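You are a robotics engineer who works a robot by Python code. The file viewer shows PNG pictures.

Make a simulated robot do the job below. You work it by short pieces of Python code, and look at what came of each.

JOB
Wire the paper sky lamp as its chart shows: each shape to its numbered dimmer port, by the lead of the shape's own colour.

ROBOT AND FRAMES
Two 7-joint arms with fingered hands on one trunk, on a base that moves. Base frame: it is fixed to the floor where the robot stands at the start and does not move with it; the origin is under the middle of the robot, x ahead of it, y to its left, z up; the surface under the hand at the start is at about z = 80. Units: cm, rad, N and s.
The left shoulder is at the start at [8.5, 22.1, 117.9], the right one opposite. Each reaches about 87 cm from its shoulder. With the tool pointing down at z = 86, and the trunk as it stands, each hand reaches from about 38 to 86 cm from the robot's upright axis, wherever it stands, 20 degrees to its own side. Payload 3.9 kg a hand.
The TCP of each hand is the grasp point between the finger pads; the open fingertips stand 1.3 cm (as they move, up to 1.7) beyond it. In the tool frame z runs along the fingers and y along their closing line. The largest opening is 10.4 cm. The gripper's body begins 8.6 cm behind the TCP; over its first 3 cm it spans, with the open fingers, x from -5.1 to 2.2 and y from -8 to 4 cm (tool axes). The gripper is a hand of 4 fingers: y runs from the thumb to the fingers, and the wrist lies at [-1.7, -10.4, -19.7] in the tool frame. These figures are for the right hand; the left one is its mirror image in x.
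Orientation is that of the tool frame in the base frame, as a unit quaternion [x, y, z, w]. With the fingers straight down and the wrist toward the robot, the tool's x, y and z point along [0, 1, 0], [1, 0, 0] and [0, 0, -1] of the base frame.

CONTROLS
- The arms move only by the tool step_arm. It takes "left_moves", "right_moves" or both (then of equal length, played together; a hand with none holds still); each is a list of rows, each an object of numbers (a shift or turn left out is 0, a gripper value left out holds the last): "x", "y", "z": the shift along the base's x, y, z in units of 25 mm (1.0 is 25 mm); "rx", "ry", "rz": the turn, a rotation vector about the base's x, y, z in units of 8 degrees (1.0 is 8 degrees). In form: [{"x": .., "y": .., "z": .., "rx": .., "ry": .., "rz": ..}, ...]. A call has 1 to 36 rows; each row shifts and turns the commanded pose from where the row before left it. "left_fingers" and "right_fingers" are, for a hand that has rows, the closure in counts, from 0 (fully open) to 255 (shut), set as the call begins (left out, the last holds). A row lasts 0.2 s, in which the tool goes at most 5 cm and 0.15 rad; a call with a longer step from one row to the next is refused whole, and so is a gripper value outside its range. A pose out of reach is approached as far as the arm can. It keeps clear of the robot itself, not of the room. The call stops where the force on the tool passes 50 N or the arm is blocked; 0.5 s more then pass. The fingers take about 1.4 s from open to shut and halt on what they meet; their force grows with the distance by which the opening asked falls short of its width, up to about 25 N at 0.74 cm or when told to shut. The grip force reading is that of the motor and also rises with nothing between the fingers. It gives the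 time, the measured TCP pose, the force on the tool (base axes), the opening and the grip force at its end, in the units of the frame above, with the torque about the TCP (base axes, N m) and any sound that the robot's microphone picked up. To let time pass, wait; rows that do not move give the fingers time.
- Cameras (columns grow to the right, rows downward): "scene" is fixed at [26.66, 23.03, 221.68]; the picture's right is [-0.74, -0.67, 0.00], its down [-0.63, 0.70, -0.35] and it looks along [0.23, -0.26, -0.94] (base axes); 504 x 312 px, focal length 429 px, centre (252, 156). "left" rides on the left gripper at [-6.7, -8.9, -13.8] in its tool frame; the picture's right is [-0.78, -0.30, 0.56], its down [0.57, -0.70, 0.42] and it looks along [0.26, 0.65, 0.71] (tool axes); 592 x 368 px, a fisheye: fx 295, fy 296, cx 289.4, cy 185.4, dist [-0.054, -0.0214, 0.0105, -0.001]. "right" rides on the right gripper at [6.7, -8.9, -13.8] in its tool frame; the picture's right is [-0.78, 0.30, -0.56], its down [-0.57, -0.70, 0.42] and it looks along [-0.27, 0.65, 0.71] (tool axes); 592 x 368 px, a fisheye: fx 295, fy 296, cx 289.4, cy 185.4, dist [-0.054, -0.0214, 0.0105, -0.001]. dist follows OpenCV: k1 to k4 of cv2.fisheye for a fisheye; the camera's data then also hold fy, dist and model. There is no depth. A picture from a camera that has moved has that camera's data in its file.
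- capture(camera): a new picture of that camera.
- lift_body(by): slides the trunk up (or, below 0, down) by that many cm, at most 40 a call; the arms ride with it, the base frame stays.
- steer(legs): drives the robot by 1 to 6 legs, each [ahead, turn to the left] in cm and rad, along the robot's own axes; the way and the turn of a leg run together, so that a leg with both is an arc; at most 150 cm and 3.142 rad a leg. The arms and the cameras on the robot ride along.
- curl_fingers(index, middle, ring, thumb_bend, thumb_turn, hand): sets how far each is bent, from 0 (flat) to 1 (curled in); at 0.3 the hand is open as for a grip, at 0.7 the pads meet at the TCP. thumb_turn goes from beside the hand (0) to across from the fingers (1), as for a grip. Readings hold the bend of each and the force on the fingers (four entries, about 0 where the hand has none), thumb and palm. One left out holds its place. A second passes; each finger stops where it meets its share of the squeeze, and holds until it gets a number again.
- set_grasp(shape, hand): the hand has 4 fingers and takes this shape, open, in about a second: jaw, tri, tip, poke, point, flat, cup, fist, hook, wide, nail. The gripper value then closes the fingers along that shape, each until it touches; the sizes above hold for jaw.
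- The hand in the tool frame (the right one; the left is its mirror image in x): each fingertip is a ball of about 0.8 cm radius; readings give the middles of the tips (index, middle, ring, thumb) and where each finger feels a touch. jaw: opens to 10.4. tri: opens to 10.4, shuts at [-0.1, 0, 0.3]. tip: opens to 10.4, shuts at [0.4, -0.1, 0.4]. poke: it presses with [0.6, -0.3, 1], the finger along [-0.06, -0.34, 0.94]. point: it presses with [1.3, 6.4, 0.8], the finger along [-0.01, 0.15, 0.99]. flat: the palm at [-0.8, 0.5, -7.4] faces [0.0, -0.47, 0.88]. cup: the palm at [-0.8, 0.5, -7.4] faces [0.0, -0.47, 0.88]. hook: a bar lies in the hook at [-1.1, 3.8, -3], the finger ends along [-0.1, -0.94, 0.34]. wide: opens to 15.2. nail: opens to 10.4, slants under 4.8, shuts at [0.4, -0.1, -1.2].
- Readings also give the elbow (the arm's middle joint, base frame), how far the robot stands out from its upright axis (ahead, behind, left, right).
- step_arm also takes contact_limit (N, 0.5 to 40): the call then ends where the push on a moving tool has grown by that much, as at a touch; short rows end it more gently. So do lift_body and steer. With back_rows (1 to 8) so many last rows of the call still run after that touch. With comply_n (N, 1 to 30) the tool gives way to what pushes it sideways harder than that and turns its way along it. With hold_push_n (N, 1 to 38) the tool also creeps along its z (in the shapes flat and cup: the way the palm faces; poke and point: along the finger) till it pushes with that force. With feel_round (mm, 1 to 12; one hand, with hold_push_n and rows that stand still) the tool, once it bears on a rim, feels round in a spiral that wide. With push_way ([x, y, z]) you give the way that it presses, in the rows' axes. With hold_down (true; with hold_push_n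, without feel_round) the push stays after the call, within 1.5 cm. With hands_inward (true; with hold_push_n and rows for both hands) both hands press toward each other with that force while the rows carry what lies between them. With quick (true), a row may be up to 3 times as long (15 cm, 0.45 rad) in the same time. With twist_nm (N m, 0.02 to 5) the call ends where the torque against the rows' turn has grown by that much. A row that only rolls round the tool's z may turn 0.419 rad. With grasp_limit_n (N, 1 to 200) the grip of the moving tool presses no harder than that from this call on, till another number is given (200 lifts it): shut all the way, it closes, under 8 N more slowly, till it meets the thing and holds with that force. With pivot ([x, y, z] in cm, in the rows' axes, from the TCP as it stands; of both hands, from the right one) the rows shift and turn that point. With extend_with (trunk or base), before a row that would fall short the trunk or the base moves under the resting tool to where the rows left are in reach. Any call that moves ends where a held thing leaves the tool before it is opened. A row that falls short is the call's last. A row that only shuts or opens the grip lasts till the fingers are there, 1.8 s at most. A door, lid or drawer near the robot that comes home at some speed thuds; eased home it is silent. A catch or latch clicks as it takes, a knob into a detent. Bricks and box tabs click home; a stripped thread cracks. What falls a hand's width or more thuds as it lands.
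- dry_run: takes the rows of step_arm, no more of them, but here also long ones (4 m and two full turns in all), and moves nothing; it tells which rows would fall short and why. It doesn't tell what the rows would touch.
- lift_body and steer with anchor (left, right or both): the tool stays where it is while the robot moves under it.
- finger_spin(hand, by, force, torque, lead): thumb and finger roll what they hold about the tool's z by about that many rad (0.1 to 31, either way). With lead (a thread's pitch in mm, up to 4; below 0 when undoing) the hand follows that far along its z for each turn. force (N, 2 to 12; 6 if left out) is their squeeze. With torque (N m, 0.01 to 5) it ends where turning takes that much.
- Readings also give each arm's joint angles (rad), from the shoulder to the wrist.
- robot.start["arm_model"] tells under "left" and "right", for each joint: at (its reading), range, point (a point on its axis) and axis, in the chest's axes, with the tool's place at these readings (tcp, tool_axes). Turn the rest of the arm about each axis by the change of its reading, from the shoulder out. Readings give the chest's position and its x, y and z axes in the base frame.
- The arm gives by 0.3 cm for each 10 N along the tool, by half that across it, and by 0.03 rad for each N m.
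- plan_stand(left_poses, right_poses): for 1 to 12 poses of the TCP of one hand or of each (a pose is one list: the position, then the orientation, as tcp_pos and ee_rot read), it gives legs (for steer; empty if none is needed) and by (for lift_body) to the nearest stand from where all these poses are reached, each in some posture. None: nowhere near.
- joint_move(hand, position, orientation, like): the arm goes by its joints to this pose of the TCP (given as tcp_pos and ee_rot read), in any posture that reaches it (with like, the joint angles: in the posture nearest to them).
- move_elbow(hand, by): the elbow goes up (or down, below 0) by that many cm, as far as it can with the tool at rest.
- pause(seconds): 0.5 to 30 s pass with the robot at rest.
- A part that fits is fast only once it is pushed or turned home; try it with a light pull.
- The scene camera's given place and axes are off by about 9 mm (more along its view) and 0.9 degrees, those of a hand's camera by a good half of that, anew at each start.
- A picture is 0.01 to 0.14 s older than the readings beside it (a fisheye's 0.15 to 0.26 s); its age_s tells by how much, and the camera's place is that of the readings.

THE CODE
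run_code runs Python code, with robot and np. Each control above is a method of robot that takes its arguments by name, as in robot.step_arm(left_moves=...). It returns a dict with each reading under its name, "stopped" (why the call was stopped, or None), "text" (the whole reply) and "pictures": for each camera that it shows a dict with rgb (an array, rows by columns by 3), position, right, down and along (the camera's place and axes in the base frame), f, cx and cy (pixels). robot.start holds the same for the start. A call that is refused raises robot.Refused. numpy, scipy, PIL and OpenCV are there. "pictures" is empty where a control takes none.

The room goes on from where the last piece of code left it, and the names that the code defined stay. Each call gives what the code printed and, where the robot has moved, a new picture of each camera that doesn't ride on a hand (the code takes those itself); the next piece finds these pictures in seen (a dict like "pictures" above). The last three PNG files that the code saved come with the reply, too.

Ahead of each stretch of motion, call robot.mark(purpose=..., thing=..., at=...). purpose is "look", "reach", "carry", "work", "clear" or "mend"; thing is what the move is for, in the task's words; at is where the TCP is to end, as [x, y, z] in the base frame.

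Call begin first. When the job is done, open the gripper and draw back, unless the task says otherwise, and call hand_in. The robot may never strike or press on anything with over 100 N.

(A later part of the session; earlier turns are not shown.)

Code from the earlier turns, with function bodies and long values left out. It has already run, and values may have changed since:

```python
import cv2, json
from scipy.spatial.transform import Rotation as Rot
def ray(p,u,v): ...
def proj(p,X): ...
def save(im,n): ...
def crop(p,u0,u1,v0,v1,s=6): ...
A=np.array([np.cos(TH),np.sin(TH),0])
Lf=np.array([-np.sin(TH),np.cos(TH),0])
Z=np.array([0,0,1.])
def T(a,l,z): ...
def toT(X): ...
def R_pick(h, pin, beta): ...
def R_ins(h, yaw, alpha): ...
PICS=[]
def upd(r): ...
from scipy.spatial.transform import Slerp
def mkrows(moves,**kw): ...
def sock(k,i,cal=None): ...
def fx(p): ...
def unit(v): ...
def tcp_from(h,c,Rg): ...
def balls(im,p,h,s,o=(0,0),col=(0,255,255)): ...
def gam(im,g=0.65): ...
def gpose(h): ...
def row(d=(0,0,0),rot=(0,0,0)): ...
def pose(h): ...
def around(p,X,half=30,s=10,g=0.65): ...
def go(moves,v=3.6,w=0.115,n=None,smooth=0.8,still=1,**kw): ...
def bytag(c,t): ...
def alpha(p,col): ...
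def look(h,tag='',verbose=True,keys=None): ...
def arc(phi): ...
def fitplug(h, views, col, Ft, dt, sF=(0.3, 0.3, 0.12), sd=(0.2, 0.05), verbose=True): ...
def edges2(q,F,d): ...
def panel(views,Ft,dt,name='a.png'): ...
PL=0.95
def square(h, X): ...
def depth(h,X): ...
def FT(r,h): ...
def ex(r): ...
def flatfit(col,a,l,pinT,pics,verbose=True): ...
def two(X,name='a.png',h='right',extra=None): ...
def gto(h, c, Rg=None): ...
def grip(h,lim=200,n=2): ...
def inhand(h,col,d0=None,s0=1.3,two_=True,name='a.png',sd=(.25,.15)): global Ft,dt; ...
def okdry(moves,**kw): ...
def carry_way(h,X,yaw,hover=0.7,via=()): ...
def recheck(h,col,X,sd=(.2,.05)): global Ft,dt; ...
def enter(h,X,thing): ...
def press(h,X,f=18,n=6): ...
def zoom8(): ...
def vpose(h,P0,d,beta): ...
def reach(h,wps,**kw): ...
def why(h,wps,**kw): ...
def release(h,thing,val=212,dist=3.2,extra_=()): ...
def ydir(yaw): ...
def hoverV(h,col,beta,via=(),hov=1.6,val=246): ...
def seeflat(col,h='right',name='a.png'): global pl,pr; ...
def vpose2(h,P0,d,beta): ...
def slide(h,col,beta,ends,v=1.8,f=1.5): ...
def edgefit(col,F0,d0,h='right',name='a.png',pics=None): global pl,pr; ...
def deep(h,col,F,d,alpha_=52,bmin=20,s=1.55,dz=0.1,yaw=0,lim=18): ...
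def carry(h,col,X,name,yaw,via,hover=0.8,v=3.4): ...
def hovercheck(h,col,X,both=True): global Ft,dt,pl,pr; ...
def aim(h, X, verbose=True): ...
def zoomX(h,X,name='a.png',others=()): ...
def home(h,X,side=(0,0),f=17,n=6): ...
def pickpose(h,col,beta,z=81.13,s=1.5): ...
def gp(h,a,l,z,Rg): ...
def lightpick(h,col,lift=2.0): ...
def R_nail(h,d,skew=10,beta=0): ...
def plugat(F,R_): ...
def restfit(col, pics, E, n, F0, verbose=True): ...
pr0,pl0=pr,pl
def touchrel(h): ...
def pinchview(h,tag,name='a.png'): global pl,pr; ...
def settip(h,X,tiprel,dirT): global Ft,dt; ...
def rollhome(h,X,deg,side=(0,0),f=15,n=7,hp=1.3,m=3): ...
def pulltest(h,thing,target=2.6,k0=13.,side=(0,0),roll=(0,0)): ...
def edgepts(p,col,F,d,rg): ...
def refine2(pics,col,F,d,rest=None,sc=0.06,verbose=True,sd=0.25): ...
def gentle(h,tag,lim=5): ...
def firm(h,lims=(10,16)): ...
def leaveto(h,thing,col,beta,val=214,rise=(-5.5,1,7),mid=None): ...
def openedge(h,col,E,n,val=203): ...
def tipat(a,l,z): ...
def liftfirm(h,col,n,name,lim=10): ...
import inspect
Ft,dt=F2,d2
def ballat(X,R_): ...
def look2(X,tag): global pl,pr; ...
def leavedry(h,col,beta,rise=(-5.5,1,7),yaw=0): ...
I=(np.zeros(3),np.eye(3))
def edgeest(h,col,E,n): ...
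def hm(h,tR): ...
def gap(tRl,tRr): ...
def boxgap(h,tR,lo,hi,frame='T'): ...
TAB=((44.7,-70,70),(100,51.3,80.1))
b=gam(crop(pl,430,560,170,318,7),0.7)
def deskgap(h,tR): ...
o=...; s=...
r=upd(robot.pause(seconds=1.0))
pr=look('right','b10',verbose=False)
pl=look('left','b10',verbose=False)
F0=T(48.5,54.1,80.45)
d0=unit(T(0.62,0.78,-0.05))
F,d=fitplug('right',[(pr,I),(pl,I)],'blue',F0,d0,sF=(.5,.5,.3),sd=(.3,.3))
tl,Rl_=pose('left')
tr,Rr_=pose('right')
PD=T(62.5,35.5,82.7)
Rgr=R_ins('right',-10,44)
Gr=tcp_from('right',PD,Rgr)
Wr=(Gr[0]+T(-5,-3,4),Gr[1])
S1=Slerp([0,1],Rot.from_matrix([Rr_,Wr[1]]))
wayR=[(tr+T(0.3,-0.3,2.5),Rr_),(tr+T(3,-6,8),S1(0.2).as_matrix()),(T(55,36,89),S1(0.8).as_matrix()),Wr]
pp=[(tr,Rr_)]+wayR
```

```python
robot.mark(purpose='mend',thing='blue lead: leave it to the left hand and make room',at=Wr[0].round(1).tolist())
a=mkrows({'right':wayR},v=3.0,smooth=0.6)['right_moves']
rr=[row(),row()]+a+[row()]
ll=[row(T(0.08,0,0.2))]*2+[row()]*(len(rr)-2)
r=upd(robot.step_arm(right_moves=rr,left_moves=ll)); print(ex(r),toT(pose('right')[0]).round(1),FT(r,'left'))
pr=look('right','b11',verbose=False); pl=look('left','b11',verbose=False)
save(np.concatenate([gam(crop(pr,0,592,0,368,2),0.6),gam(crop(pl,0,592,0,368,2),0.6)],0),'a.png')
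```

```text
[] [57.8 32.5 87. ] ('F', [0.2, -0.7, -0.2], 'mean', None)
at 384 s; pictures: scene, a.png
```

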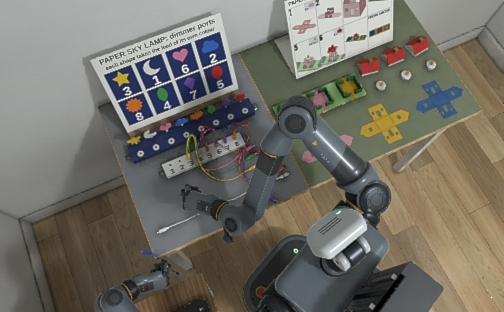

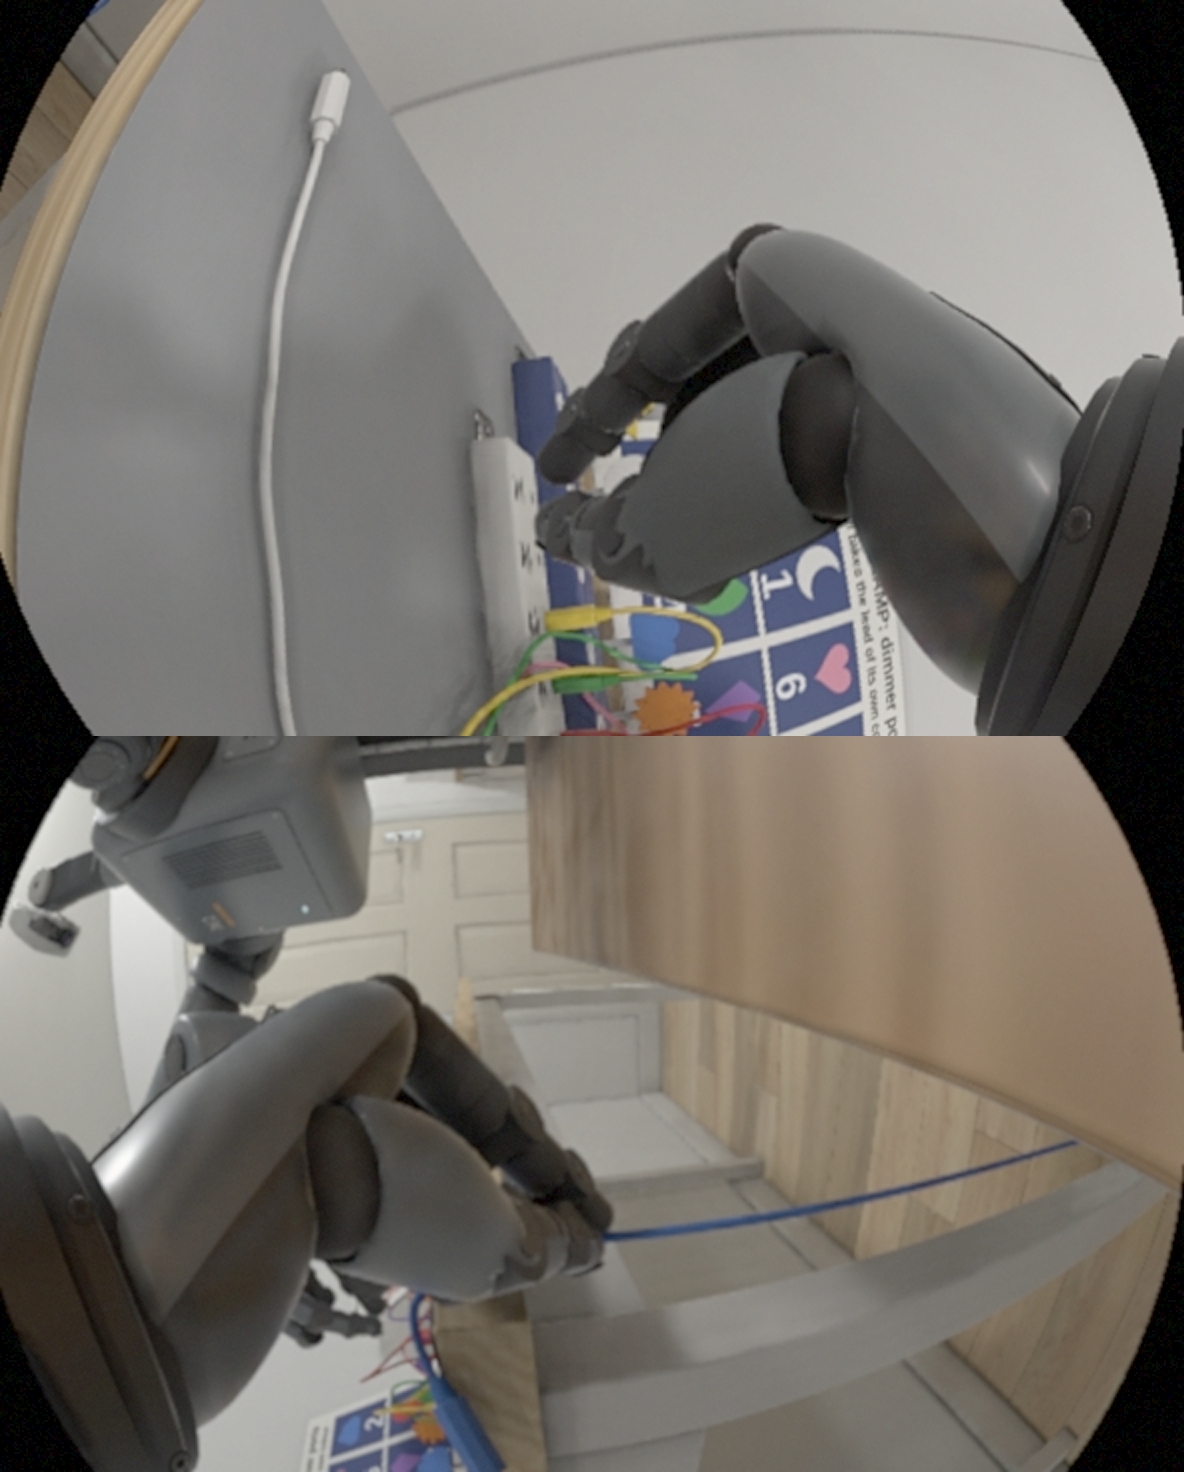

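```python
def shaped(h,segs,N,Tsw=5.4):
    # segs: (start row, length rows, shift (base), rotvec (base)); each smoothed against the swing
    k=20; tt=(np.arange(N*k)+.5)/k; box=np.ones(int(Tsw*k))/int(Tsw*k); rows=np.zeros((N,6))
    for s0,ln,dx,rv,sh in segs:
        v=((tt>=s0)&(tt<s0+ln))*1.0
        v=np.convolve(v,box if sh else np.ones(2*k)/(2*k))[:N*k]; assert v[-1]<1e-9 or s0+ln+(Tsw if sh else 2)<=N+0.01
        v=v.reshape(N,k).sum(1); v/=v.sum(); rows+=v[:,None]*np.r_[dx,rv]
    return [row(x[:3],np.degrees(x[3:])) for x in rows]
tl,Rl_=pose('left'); Gl=tcp_from('left',T(62.5,35.5,118.0),R_ins('left',-30,35)); rv=Rot.from_matrix(Gl[1]@Rl_.T).as_rotvec()
D=Gl[0]-tl; h1=T(-1.0,2.0,0)
rows_=shaped('left',[(0,13,Z*(D[2]+2.5),0*rv,False),(0,5.4,h1,0*rv,True),(2,10,0*Z,rv,False),(13,10.8,D*[1,1,0]-h1,0*rv,True),(23,4,-2.5*Z,0*rv,False)],30)
print(robot.dry_run(left_moves=rows_)['text'].split('\n')[0]); print(np.array([[x[k] for k in ('x','y','z','rx','ry','rz')] for x in rows_]).round(2))
```

```text
every row is in reach
[[-0.    0.02  0.37  0.    0.    0.  ]
 [-0.    0.05  1.07  0.    0.    0.  ]
 [-0.    0.08  1.4   0.02  0.07  0.04]
 [-0.01  0.11  1.4   0.06  0.19  0.13]
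 [-0.01  0.14  1.4   0.08  0.25  0.17]
 [-0.01  0.16  1.4   0.08  0.25  0.17]
 [-0.01  0.13  1.4   0.08  0.25  0.17]
 [-0.01  0.1   1.4   0.08  0.25  0.17]
 [-0.    0.07  1.4   0.08  0.25  0.17]
 [-0.    0.04  1.4   0.08  0.25  0.17]
 [-0.    0.01  1.4   0.08  0.25  0.17]
 [ 0.    0.    1.4   0.08  0.25  0.17]
 [ 0.    0.    1.4   0.06  0.18  0.12]
 [ 0.05 -0.08  1.03  0.02  0.06  0.04]
 [ 0.13 -0.24  0.33  0.    0.    0.  ]
 [ 0.22 -0.4   0.    0.    0.    0.  ]
 [ 0.3  -0.56  0.    0.    0.    0.  ]
 [ 0.39 -0.72  0.    0.    0.    0.  ]
 [ 0.46 -0.85  0.    0.    0.    0.  ]
 [ 0.47 -0.86  0.    0.    0.    0.  ]
 [ 0.47 -0.86  0.    0.    0.    0.  ]
 [ 0.47 -0.86  0.    0.    0.    0.  ]
 [ 0.47 -0.86  0.    0.    0.    0.  ]
 [ 0.46 -0.86 -0.07  0.    0.    0.  ]
 [ 0.4  -0.74 -0.19  0.    0.    0.  ]
 [ 0.32 -0.59 -0.25  0.    0.    0.  ]
 [ 0.23 -0.43 -0.25  0.    0.    0.  ]
 [ 0.14 -0.27 -0.18  0.    0.    0.  ]
 [ 0.06 -0.11 -0.06  0.    0.    0.  ]
 [ 0.   -0.    0.    0.    0.    0.  ]]
at 384 s; pictures: scene
```

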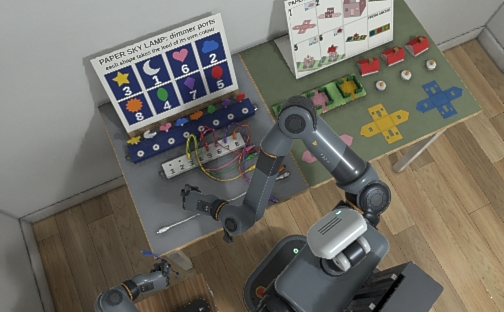

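```python
Dh=D*[1,1,0]-h1; Da=(Dh@A)*A; Dl=Dh-Da
rows_=shaped('left',[(0,13,Z*(D[2]+2.5),0*rv,False),(0,5.4,h1,0*rv,True),(2,10,0*Z,rv,False),(12.5,7,Da,0*rv,True),(16,8,Dl,0*rv,True),(23,4,-2.5*Z,0*rv,False)],30)
if 'every row is in reach' in robot.dry_run(left_moves=rows_)['text']:
    robot.mark(purpose='mend',thing='blue lead: lift it back over the table',at=Gl[0].round(1).tolist())
    r=upd(robot.step_arm(left_moves=rows_,right_moves=[row()]*30,right_fingers=203)); print(ex(r),toT(gpose('left')[0]).round(1),FT(r,'left'))
    pr=look('right','b12',verbose=False); pl=look('left','b12',verbose=False)
    save(np.concatenate([gam(crop(pr,0,592,0,368,2),0.6),gam(crop(pl,0,592,0,368,2),0.6)],0),'a.png')
```

```text
[] [ 62.5  35.5 118. ] ('F', [-1.1, -0.2, 0.2], 'mean', None)
at 391 s; pictures: scene, a.png
```

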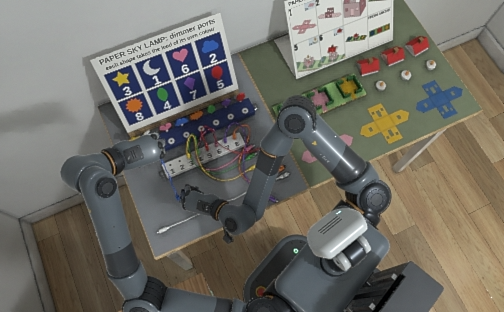

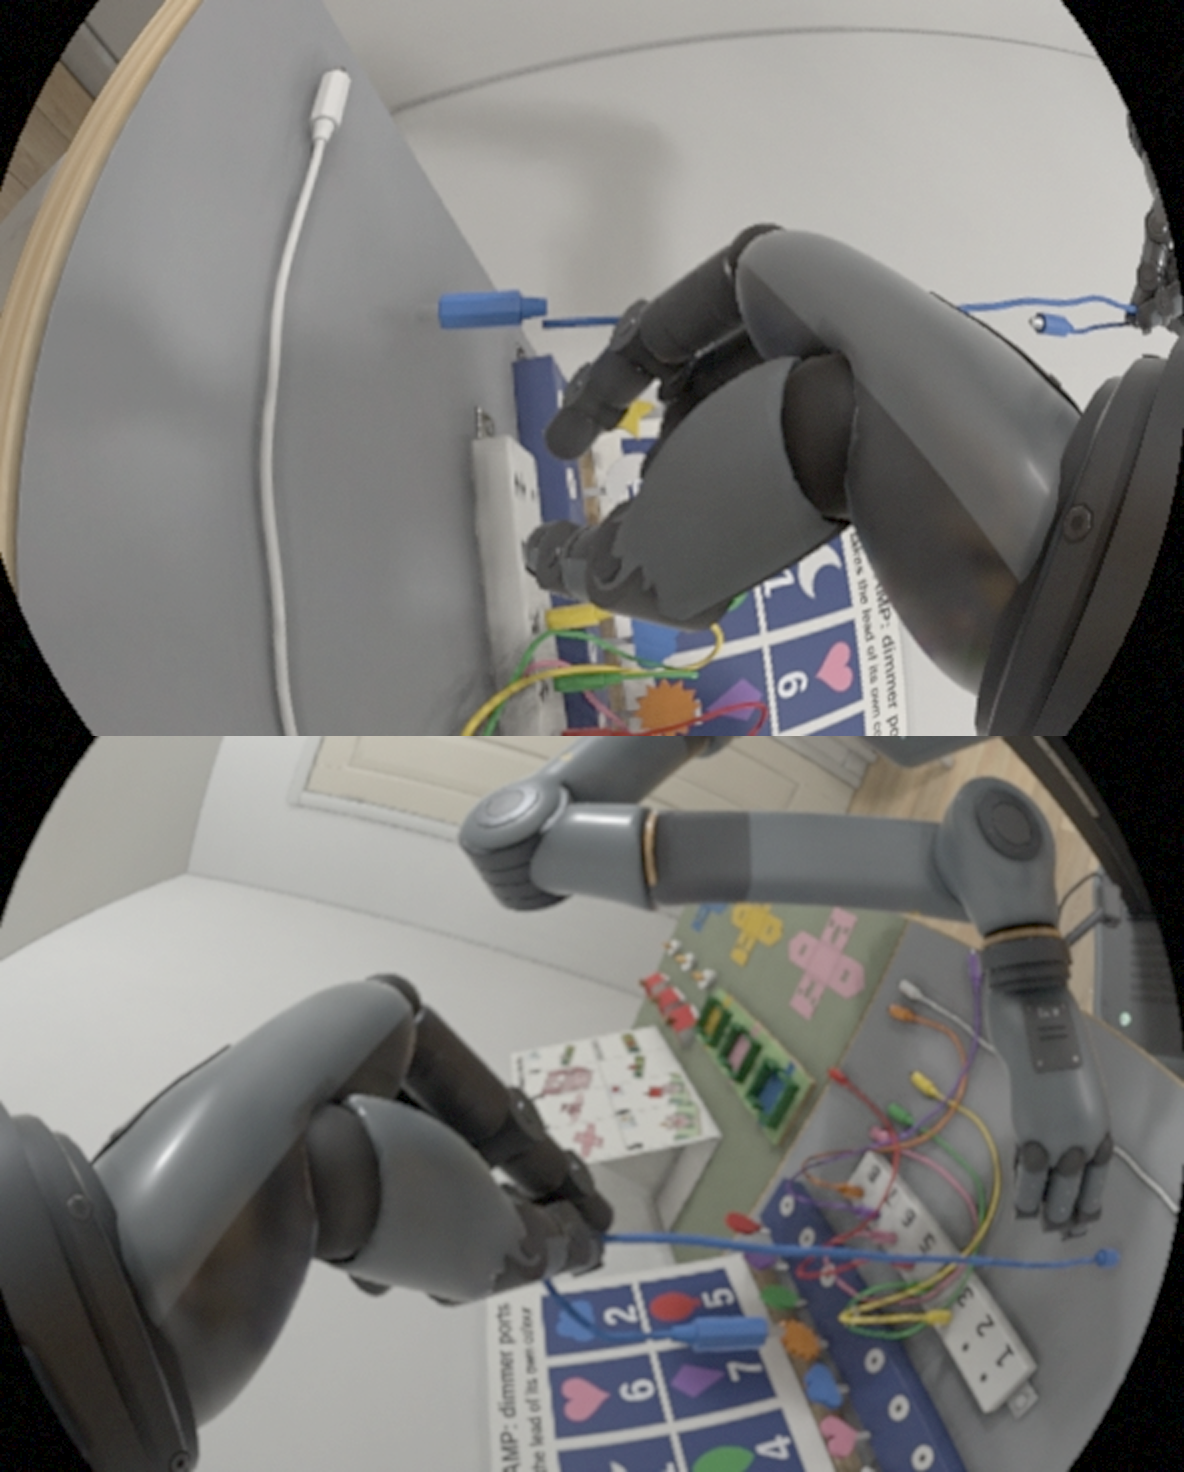

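```python
r=upd(robot.pause(seconds=8))
def blob(p,col,c,rad=45):
    al=alpha(p,col); u,v=proj(fx(p),c); m=np.zeros(al.shape,np.uint8); cv2.circle(m,(int(u),int(v)),rad,1,-1)
    b=cv2.erode(((al>0.45)&(m>0)).astype(np.uint8),np.ones((5,5),np.uint8)); n,lab,st,ce=cv2.connectedComponentsWithStats(b)
    if n<2: return None
    j=1+st[1:,4].argmax(); return ce[j].round(1),st[j,4]
for i in range(4):
    pr=look('right','b13',verbose=False); print(blob(pr,'blue',T(61,37,85),60), pr['age_s'])
    import time; time.sleep(0.25)
pl=look('left','b13',verbose=False); print(len(pr['ob']),len(pl['ob']))
save(np.concatenate([gam(crop(pr,170,370,120,320,4),0.6),gam(crop(pl,440,592,170,370,4),0.6)[:800] if False else np.pad(gam(crop(pl,440,592,168,368,4),0.6),((0,0),(0,0),(0,0)))],1),'a.png')
```

```text
(array([256.6, 211.2]), np.int32(284)) 0.232
(array([256.5, 211.2]), np.int32(277)) 0.232
(array([256.6, 211.1]), np.int32(282)) 0.232
(array([256.3, 211.2]), np.int32(263)) 0.232
0 7
at 401 s; pictures: scene, a.png
```

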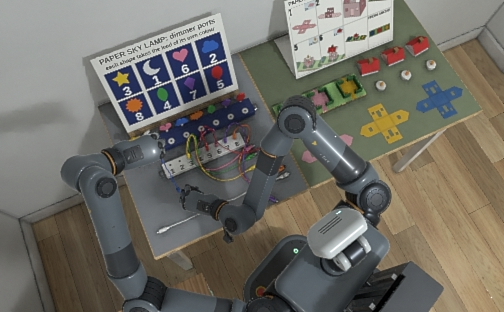

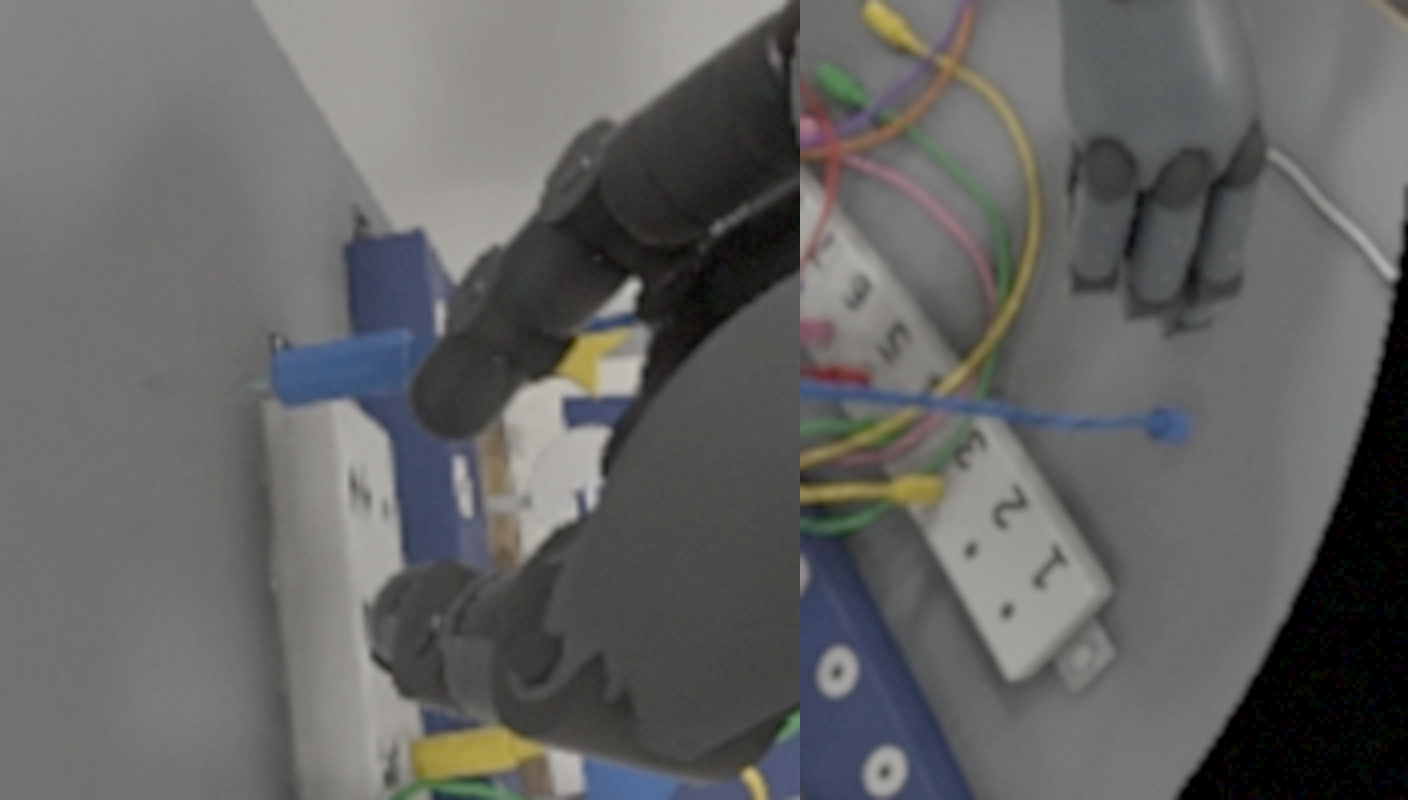

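```python
def tri(views):
    M=np.zeros((3,3)); b=np.zeros(3)
    for p,uv in views:
        q=fx(p); d=ray(q,*uv); P=np.eye(3)-np.outer(d,d); M+=P; b+=P@q['position']
    X=np.linalg.solve(M,b); return X,[np.round(proj(fx(p),X)-uv,1).tolist() for p,uv in views]
c,e=tri([(pr,(170+345/4-.5,120+368/4-.5)),(pl,(440+(1171-800)/4-.5,168+426/4-.5))]); print(toT(c).round(2),e)
F,d=fitplug('right',[(pr,I),(pl,I)],'blue',c-1.3*Z,-Z,sF=(.3,.3,.3),sd=(.08,.05)); print(toT(F).round(2),toT(d).round(3))
two(F-1.3*d,'a.png','right',extra=(F,d))
```

```text
[61.19 36.1  84.32] [[-0.2, -0.3], [-0.1, -0.0]]
fit [-0.038 -0.002  0.078  0.004  0.001] Ft [70.54  9.06 83.04] dt [ 0.    -0.004 -1.   ] cost -24.0
[61.26 36.12 83.04] [ 0.002 -0.004 -1.   ]
at 401 s; pictures: a.png
```

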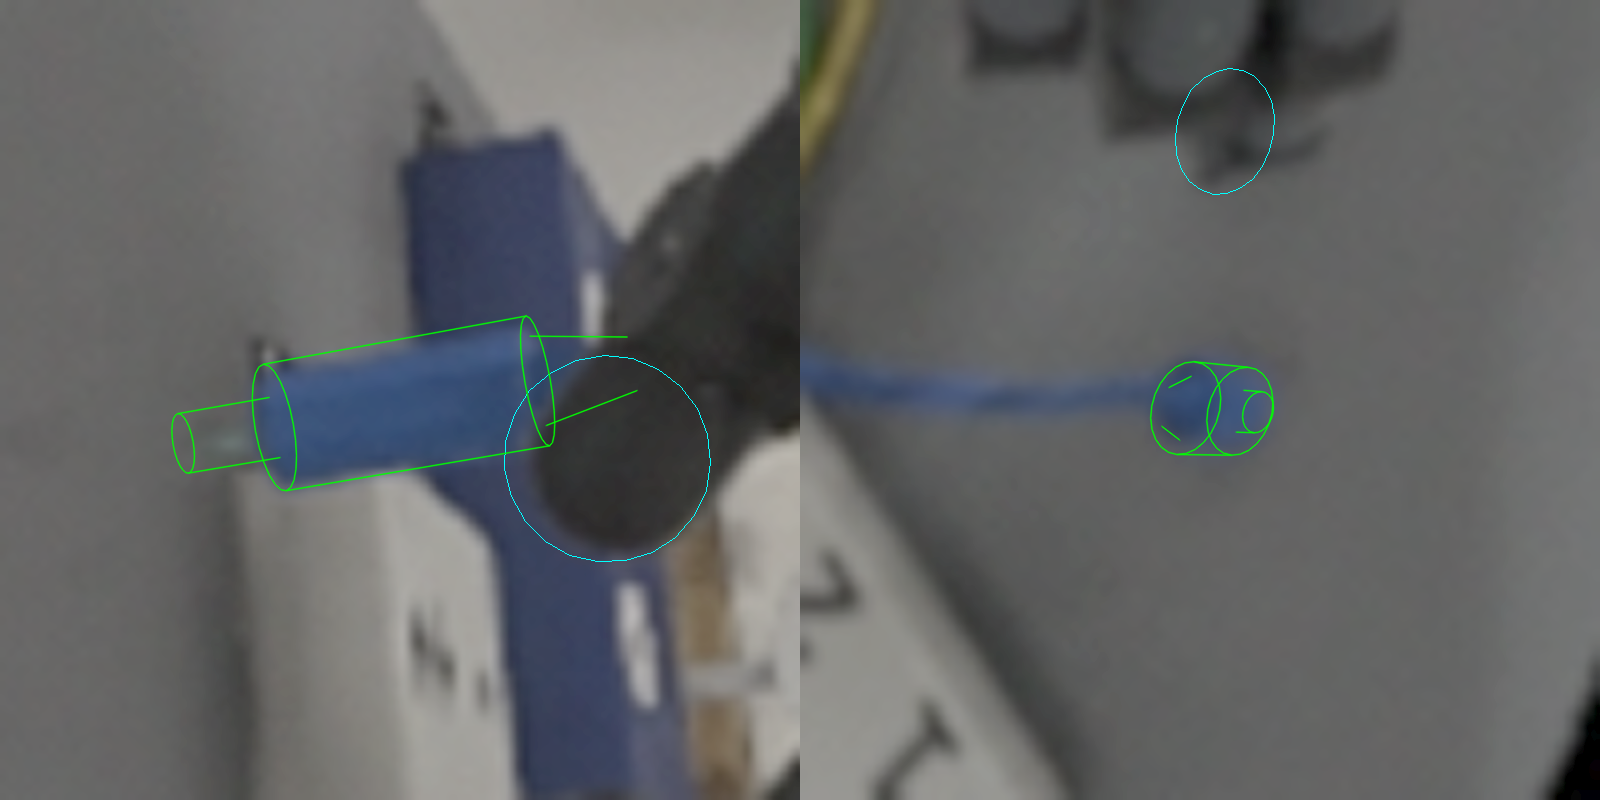

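```python
h='right'; Rg=R_ins(h,-10,48); hv=unit(Rg[:,2]*[1,1,0]); c=F+1.55*Z+0.05*hv; Gr=tcp_from(h,c,Rg)
way=[(Gr[0]-2.6*hv+0.5*Z,Gr[1]),(Gr[0]-1.0*hv,Gr[1]),Gr]
if okdry({h:way},v=1.3):
    robot.mark(purpose='reach',thing='blue lead plug',at=Gr[0].round(1).tolist())
    r=go({h:way},v=1.3,w=0.08,smooth=0.5,still=3)
    pr=look('right','b14',verbose=False); pl=look('left','b14',verbose=False); print(len(pr['ob']),len(pl['ob']))
    F,d=fitplug('right',[(pr,I),(pl,I)],'blue',F,d,sF=(.2,.3,.3),sd=(.08,.05)); print(toT(F).round(2),toT(d).round(3),'pinch rel',toT(F-1.55*d-gpose(h)[0]).round(2))
    two(F-1.3*d,'a.png','right',extra=(F,d))
```

```text
right rows 11 err [0.09 0.06 0.01] rot 0.002 w 2.05 ff [0.1, 0.0, 0.1, 0.1, 0.1, 0.0] F [-0.4, 0.1, 0.3]
0 7
fit [-0.13   0.15   0.453 -0.031 -0.01 ] Ft [70.94  8.86 83.1 ] dt [-0.003  0.027 -1.   ] cost -9.9
[61.71 36.09 83.1 ] [-0.014  0.024 -1.   ] pinch rel [ 0.36 -0.13  0.01]
at 403 s; pictures: scene, a.png
```

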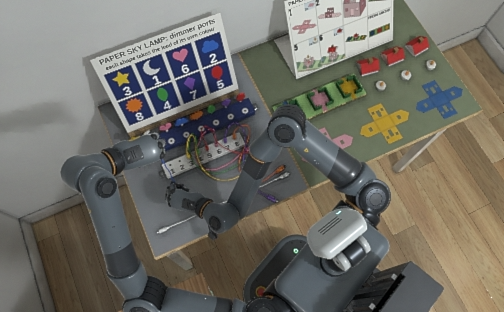

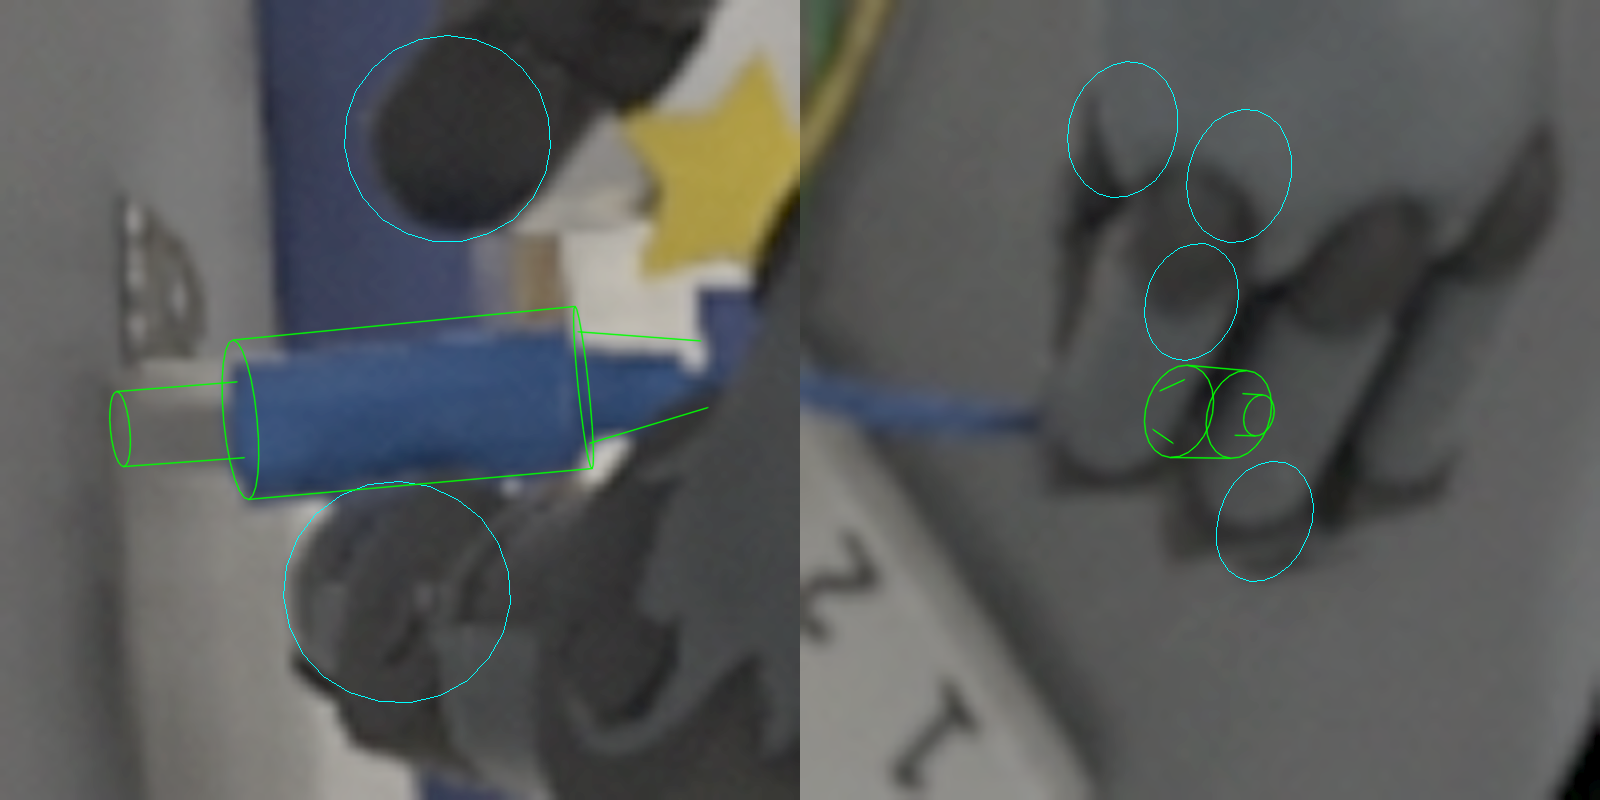

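```python
pl0=bytag('b13','left') if 'cam' in inspect.getsource(bytag) else None
pl0=[p for p in PICS if p['tag']=='b13' and p['cam']=='left'][-1]
pr0=pr
r=upd(robot.pause(seconds=3))
pr=look('right','b15',verbose=False); pl=look('left','b15',verbose=False)
def cline(p,us):
    al=alpha(p,'blue'); out=[]
    for u in us:
        col=al[245:272,u-1:u+2].mean(1); w=np.clip(col-0.4*col.max(),0,None); out.append(round(245+w@np.arange(27)/w.sum(),1))
    return out
us=[330,360,440,470,490,500,510,514]
print(cline(pl0,us)); print(cline(pl,us))
print(blob(pr0,'blue',F,40),blob(pr,'blue',F,40))
a=np.concatenate([gam(crop(pl0,450,570,235,295,10),0.6),gam(crop(pl,450,570,235,295,10),0.6)],0)
b,o,s=around(pr,F+1.3*Z,60,10,0.55); save(np.concatenate([a,balls(b,pr,h,s,o)[:, 200:1000]],1),'a.png')
```

```text
Traceback (most recent call last):
  File "code206", line 2, in <module>
    pl0=bytag('b13','left') if 'cam' in inspect.getsource(bytag) else None
        ~~~~~^^^^^^^^^^^^^^
  File "code27", line 2, in bytag
    def bytag(c,t): return [p for p in PICS if p['cam']==c and p['tag']==t][-1]
                           ~~~~~~~~~~~~~~~~~~~~~~~~~~~~~~~~~~~~~~~~~~~~~~~~^^^^
IndexError: list index out of range
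at 403 s; pictures: none, as the robot has not moved
```

```python
pl0=bytag('left','b13'); pr0=pr
r=upd(robot.pause(seconds=3))
pr=look('right','b15',verbose=False); pl=look('left','b15',verbose=False)
def cline(p,us):
    al=alpha(p,'blue'); out=[]
    for u in us:
        col=al[245:285,u-1:u+2].mean(1); w=np.clip(col-0.4*col.max(),0,None); out.append(round(float(245+w@np.arange(40)/w.sum()),1))
    return out
us=[330,360,440,470,490,500,510,514]
print(cline(pl0,us)); print(cline(pl,us))
print(blob(pr0,'blue',F,40),blob(pr,'blue',F,40))
a=np.concatenate([gam(crop(pl0,450,570,240,300,10),0.6),gam(crop(pl,450,570,240,300,10),0.6)],0)
b,o,s=around(pr,F+1.3*Z,60,10,0.55); save(np.concatenate([a,balls(b,pr,h,s,o)[:, 200:900]],1),'a.png')
```

```text
[256.9, 260.1, 265.1, 267.5, 270.4, 272.4, 273.2, 273.5]
[258.4, 262.1, 267.3, 271.2, 274.6, 276.7, 277.5, 277.6]
(array([275.2, 251.6]), np.int32(395)) (array([275.4, 252.3]), np.int32(351))
at 406 s; pictures: scene, a.png
```

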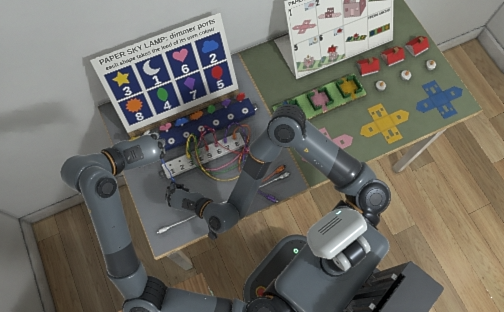

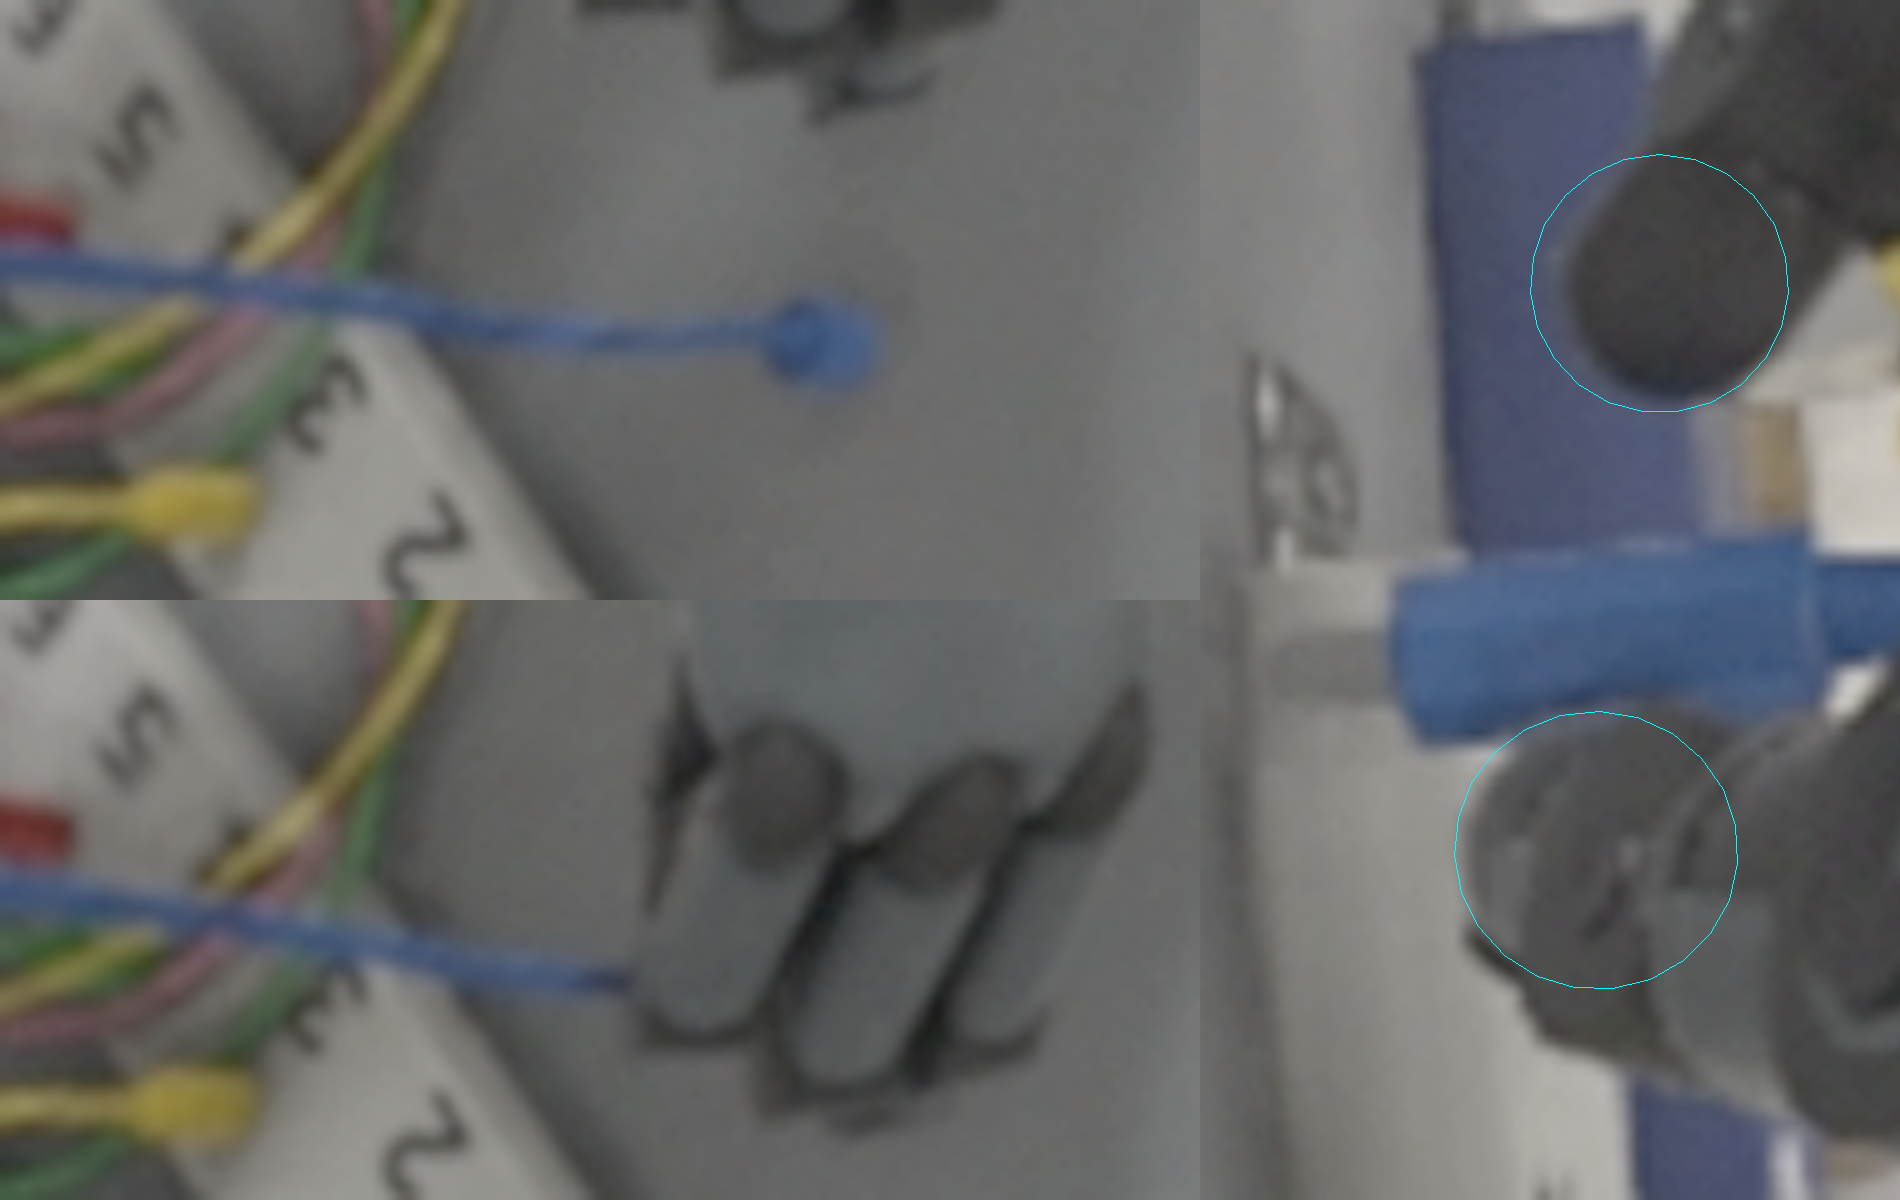

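```python
F0=T(61.26,36.12,83.04); Rg=R_ins(h,-10,56); c=F0+1.55*Z+0.03*hv; Gr=tcp_from(h,c,Rg)
if okdry({h:[Gr]},v=1.0,w=0.03):
    r=go({h:[Gr]},v=1.0,w=0.03,smooth=0.5,still=10)
    pr=look('right','b16',verbose=False); pl=look('left','b16',verbose=False)
    print(cline(pl0,us)); print(cline(pl,us))
    F,d=fitplug('right',[(pr,I)],'blue',F0,-Z,sF=(.2,.3,.05),sd=(.08,.02)); print(toT(F).round(2),toT(d).round(3),'pinch rel',toT(F-1.55*d-gpose(h)[0]).round(2))
    two(F-1.3*d,'a.png','right',extra=(F,d))
```

```text
right rows 17 err [-0.13  0.05 -0.07] rot 0.005 w 2.05 ff [0.0, 0.1, 0.1, 0.0, 0.0, 0.1] F [-0.3, -0.8, -0.6]
[256.9, 260.1, 265.1, 267.5, 270.4, 272.4, 273.2, 273.5]
[257.2, 262.4, 265.5, 268.1, 271.1, 273.3, 274.0, 274.2]
fit [ 0.06   0.176  0.006  0.004 -0.001] Ft [70.5   8.88 82.98] dt [-0.002 -0.003 -1.   ] cost -14.6
[61.3  35.94 82.98] [-0.    -0.004 -1.   ] pinch rel [ 0.13 -0.15 -0.01]
at 410 s; pictures: scene, a.png
```

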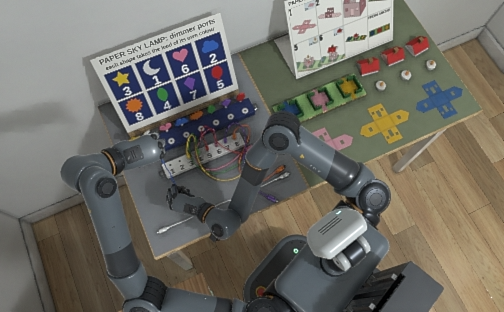

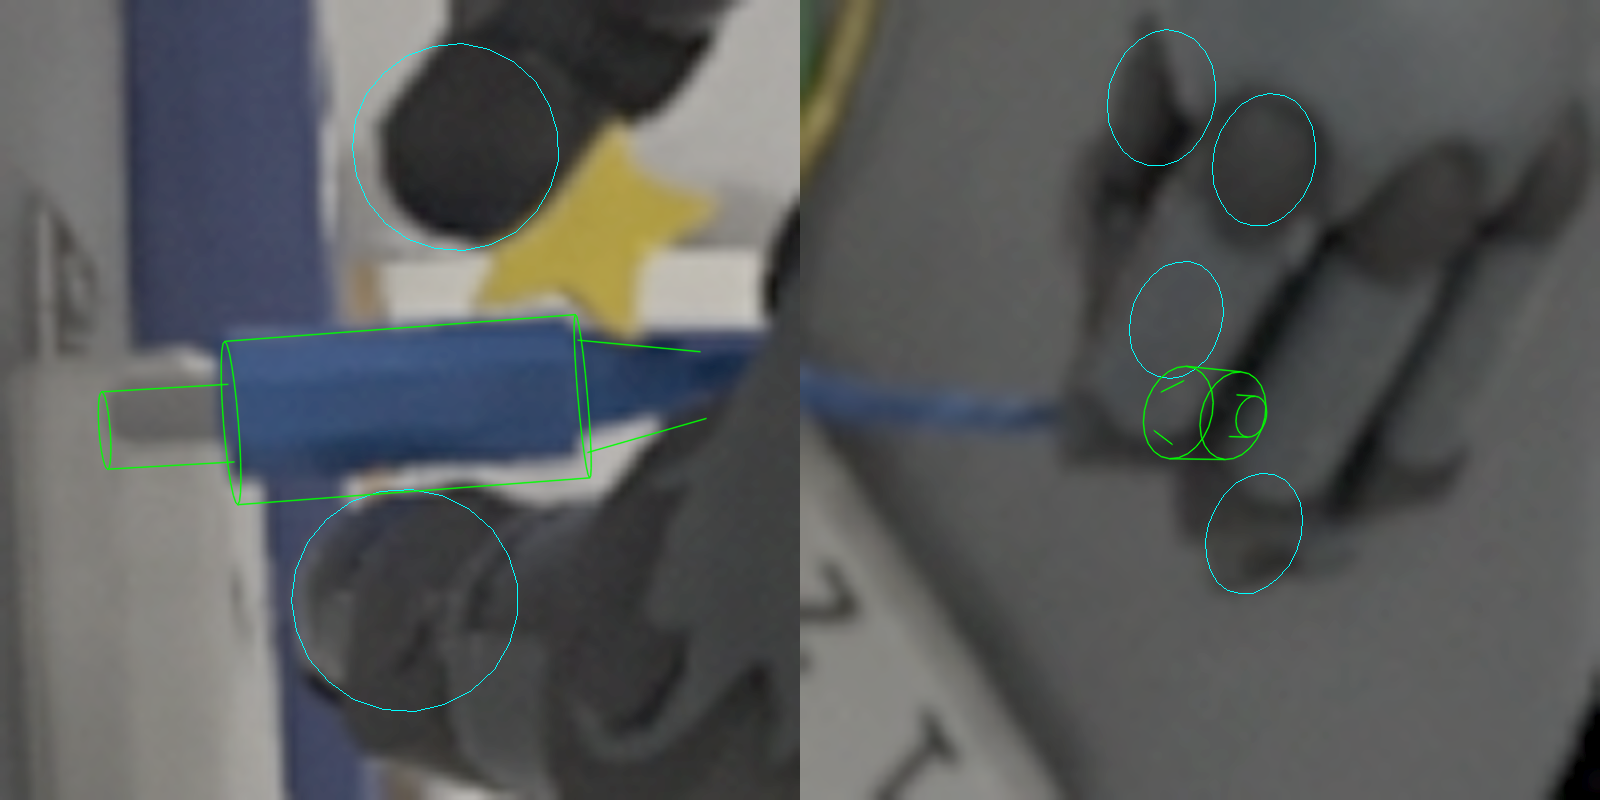

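```python
t,R=pose(h); cg=gpose(h)[0]; Rg=R_ins(h,-10,57.5); Gr=tcp_from(h,cg+0.14*hv-0.05*Lf,Rg)
r=go({h:[Gr]},v=0.3,w=0.02,smooth=0.3,still=2)
dt=pose(h)[1].T@(-Z)
o=gentle(h,'bg1')
```

```text
right rows 4 err [-0.05  0.1  -0.03] rot 0.004 w 2.05 ff [0.0, 0.0, 0.0, 0.0, 0.1, 0.0] F [0.1, -0.4, -0.1]
touch outward [-0.02  0.09] gap 2.33 [4.5, 0.0, 0.1, 0.0, 4.7, 0.0]
[[0.85, 0.83, 0.36], [-1.1, -0.33, -5.27], [-3.05, -0.59, -6.09], [-0.13, -1.28, 0.27]] [[0.5, 0.33, 0.25], None, None, [0.12, -0.66, 0.38]] [] ('F', [0.1, -0.1, 0.2], 'mean', [-0.0, -0.1, 0.0])
at 412 s; pictures: scene, a.png
```

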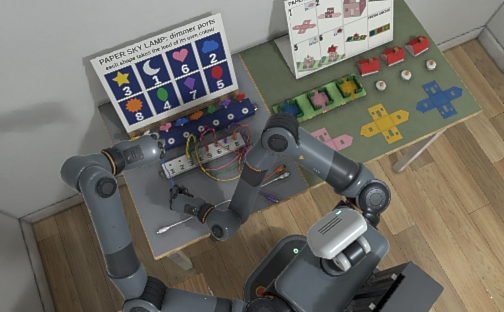

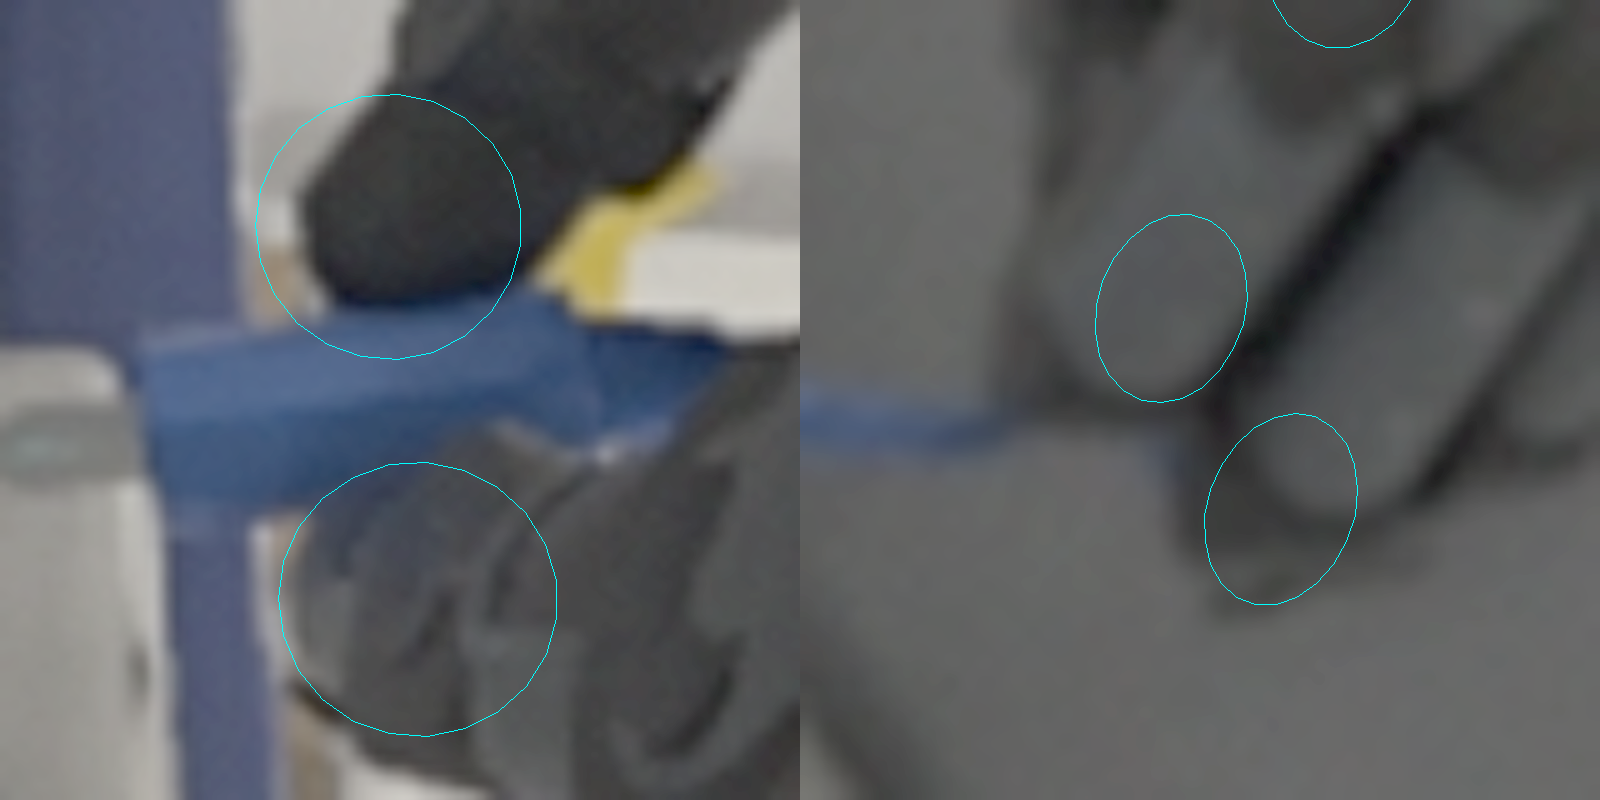

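```python
X2=sock('D',1); X1=sock('D',0)
inhand(h,'blue',d0=-Z,s0=1.55,two_=False,sd=(.1,.04))
t,R=pose(h); Rh=Rot.align_vectors([unit(T(-0.05,0,-1))],[R@dt])[0].as_matrix()@R
Hh=(X2+0.8*Z-Rh@(Ft+PL*dt),Rh)
wayR=[(t+T(1,0,1.6),R),(Hh[0]+T(-3,0.8,0.9),Rh),Hh]
tl,Rl_=pose('left'); Gl=tcp_from('left',T(63,50,101),R_ins('left',-50,30))
wayL=[(tl+T(1.5,2,-5),Slerp([0,1],Rot.from_matrix([Rl_,Gl[1]]))(0.2).as_matrix()),Gl]
print(why('right',wayR),why('left',wayL),gap(Gl,Hh),toT(hm('right',Hh)[17]).round(1),toT(hm('left',Gl)[17]).round(1))
```

```text
fit [0.016 0.065 0.007 0.106 0.004] Ft [ 1.42 -0.96  1.21] dt [ 0.692 -0.455  0.561] cost -12.1
coarse dir [ 0.023 -0.106 -0.994]
pinch behind front 1.57, axis offset along closing -0.03, outward 0.02, angle to closing -5.7, alpha 55.6
refine [-0.054 -0.071  0.003  0.011 -0.034 -1.225] n [17, 13, 0] med 1.12
fine dir [-0.008 -0.122 -0.992] cam over plug -0.81
pinch behind front 1.52, axis offset along closing 0.04, outward 0.00, angle to closing -6.9, alpha 57.3
(5, 'every row is in reach') (8, 'left hand would fall short: row 8 (row 8: joint 5, 6 at its end (1 is at the shoulder); short by 0.9 cm and 0.017 rad; the last pose is in reach with the trunk moved by 5.0 cm; with extend_with the robot looks for a place from which the rows are in reach)') (np.float64(14.5), 0, 3) [53.8 28.5 85.5] [ 58.4  65.6 108.2]
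at 412 s; pictures: scene, a.png
```

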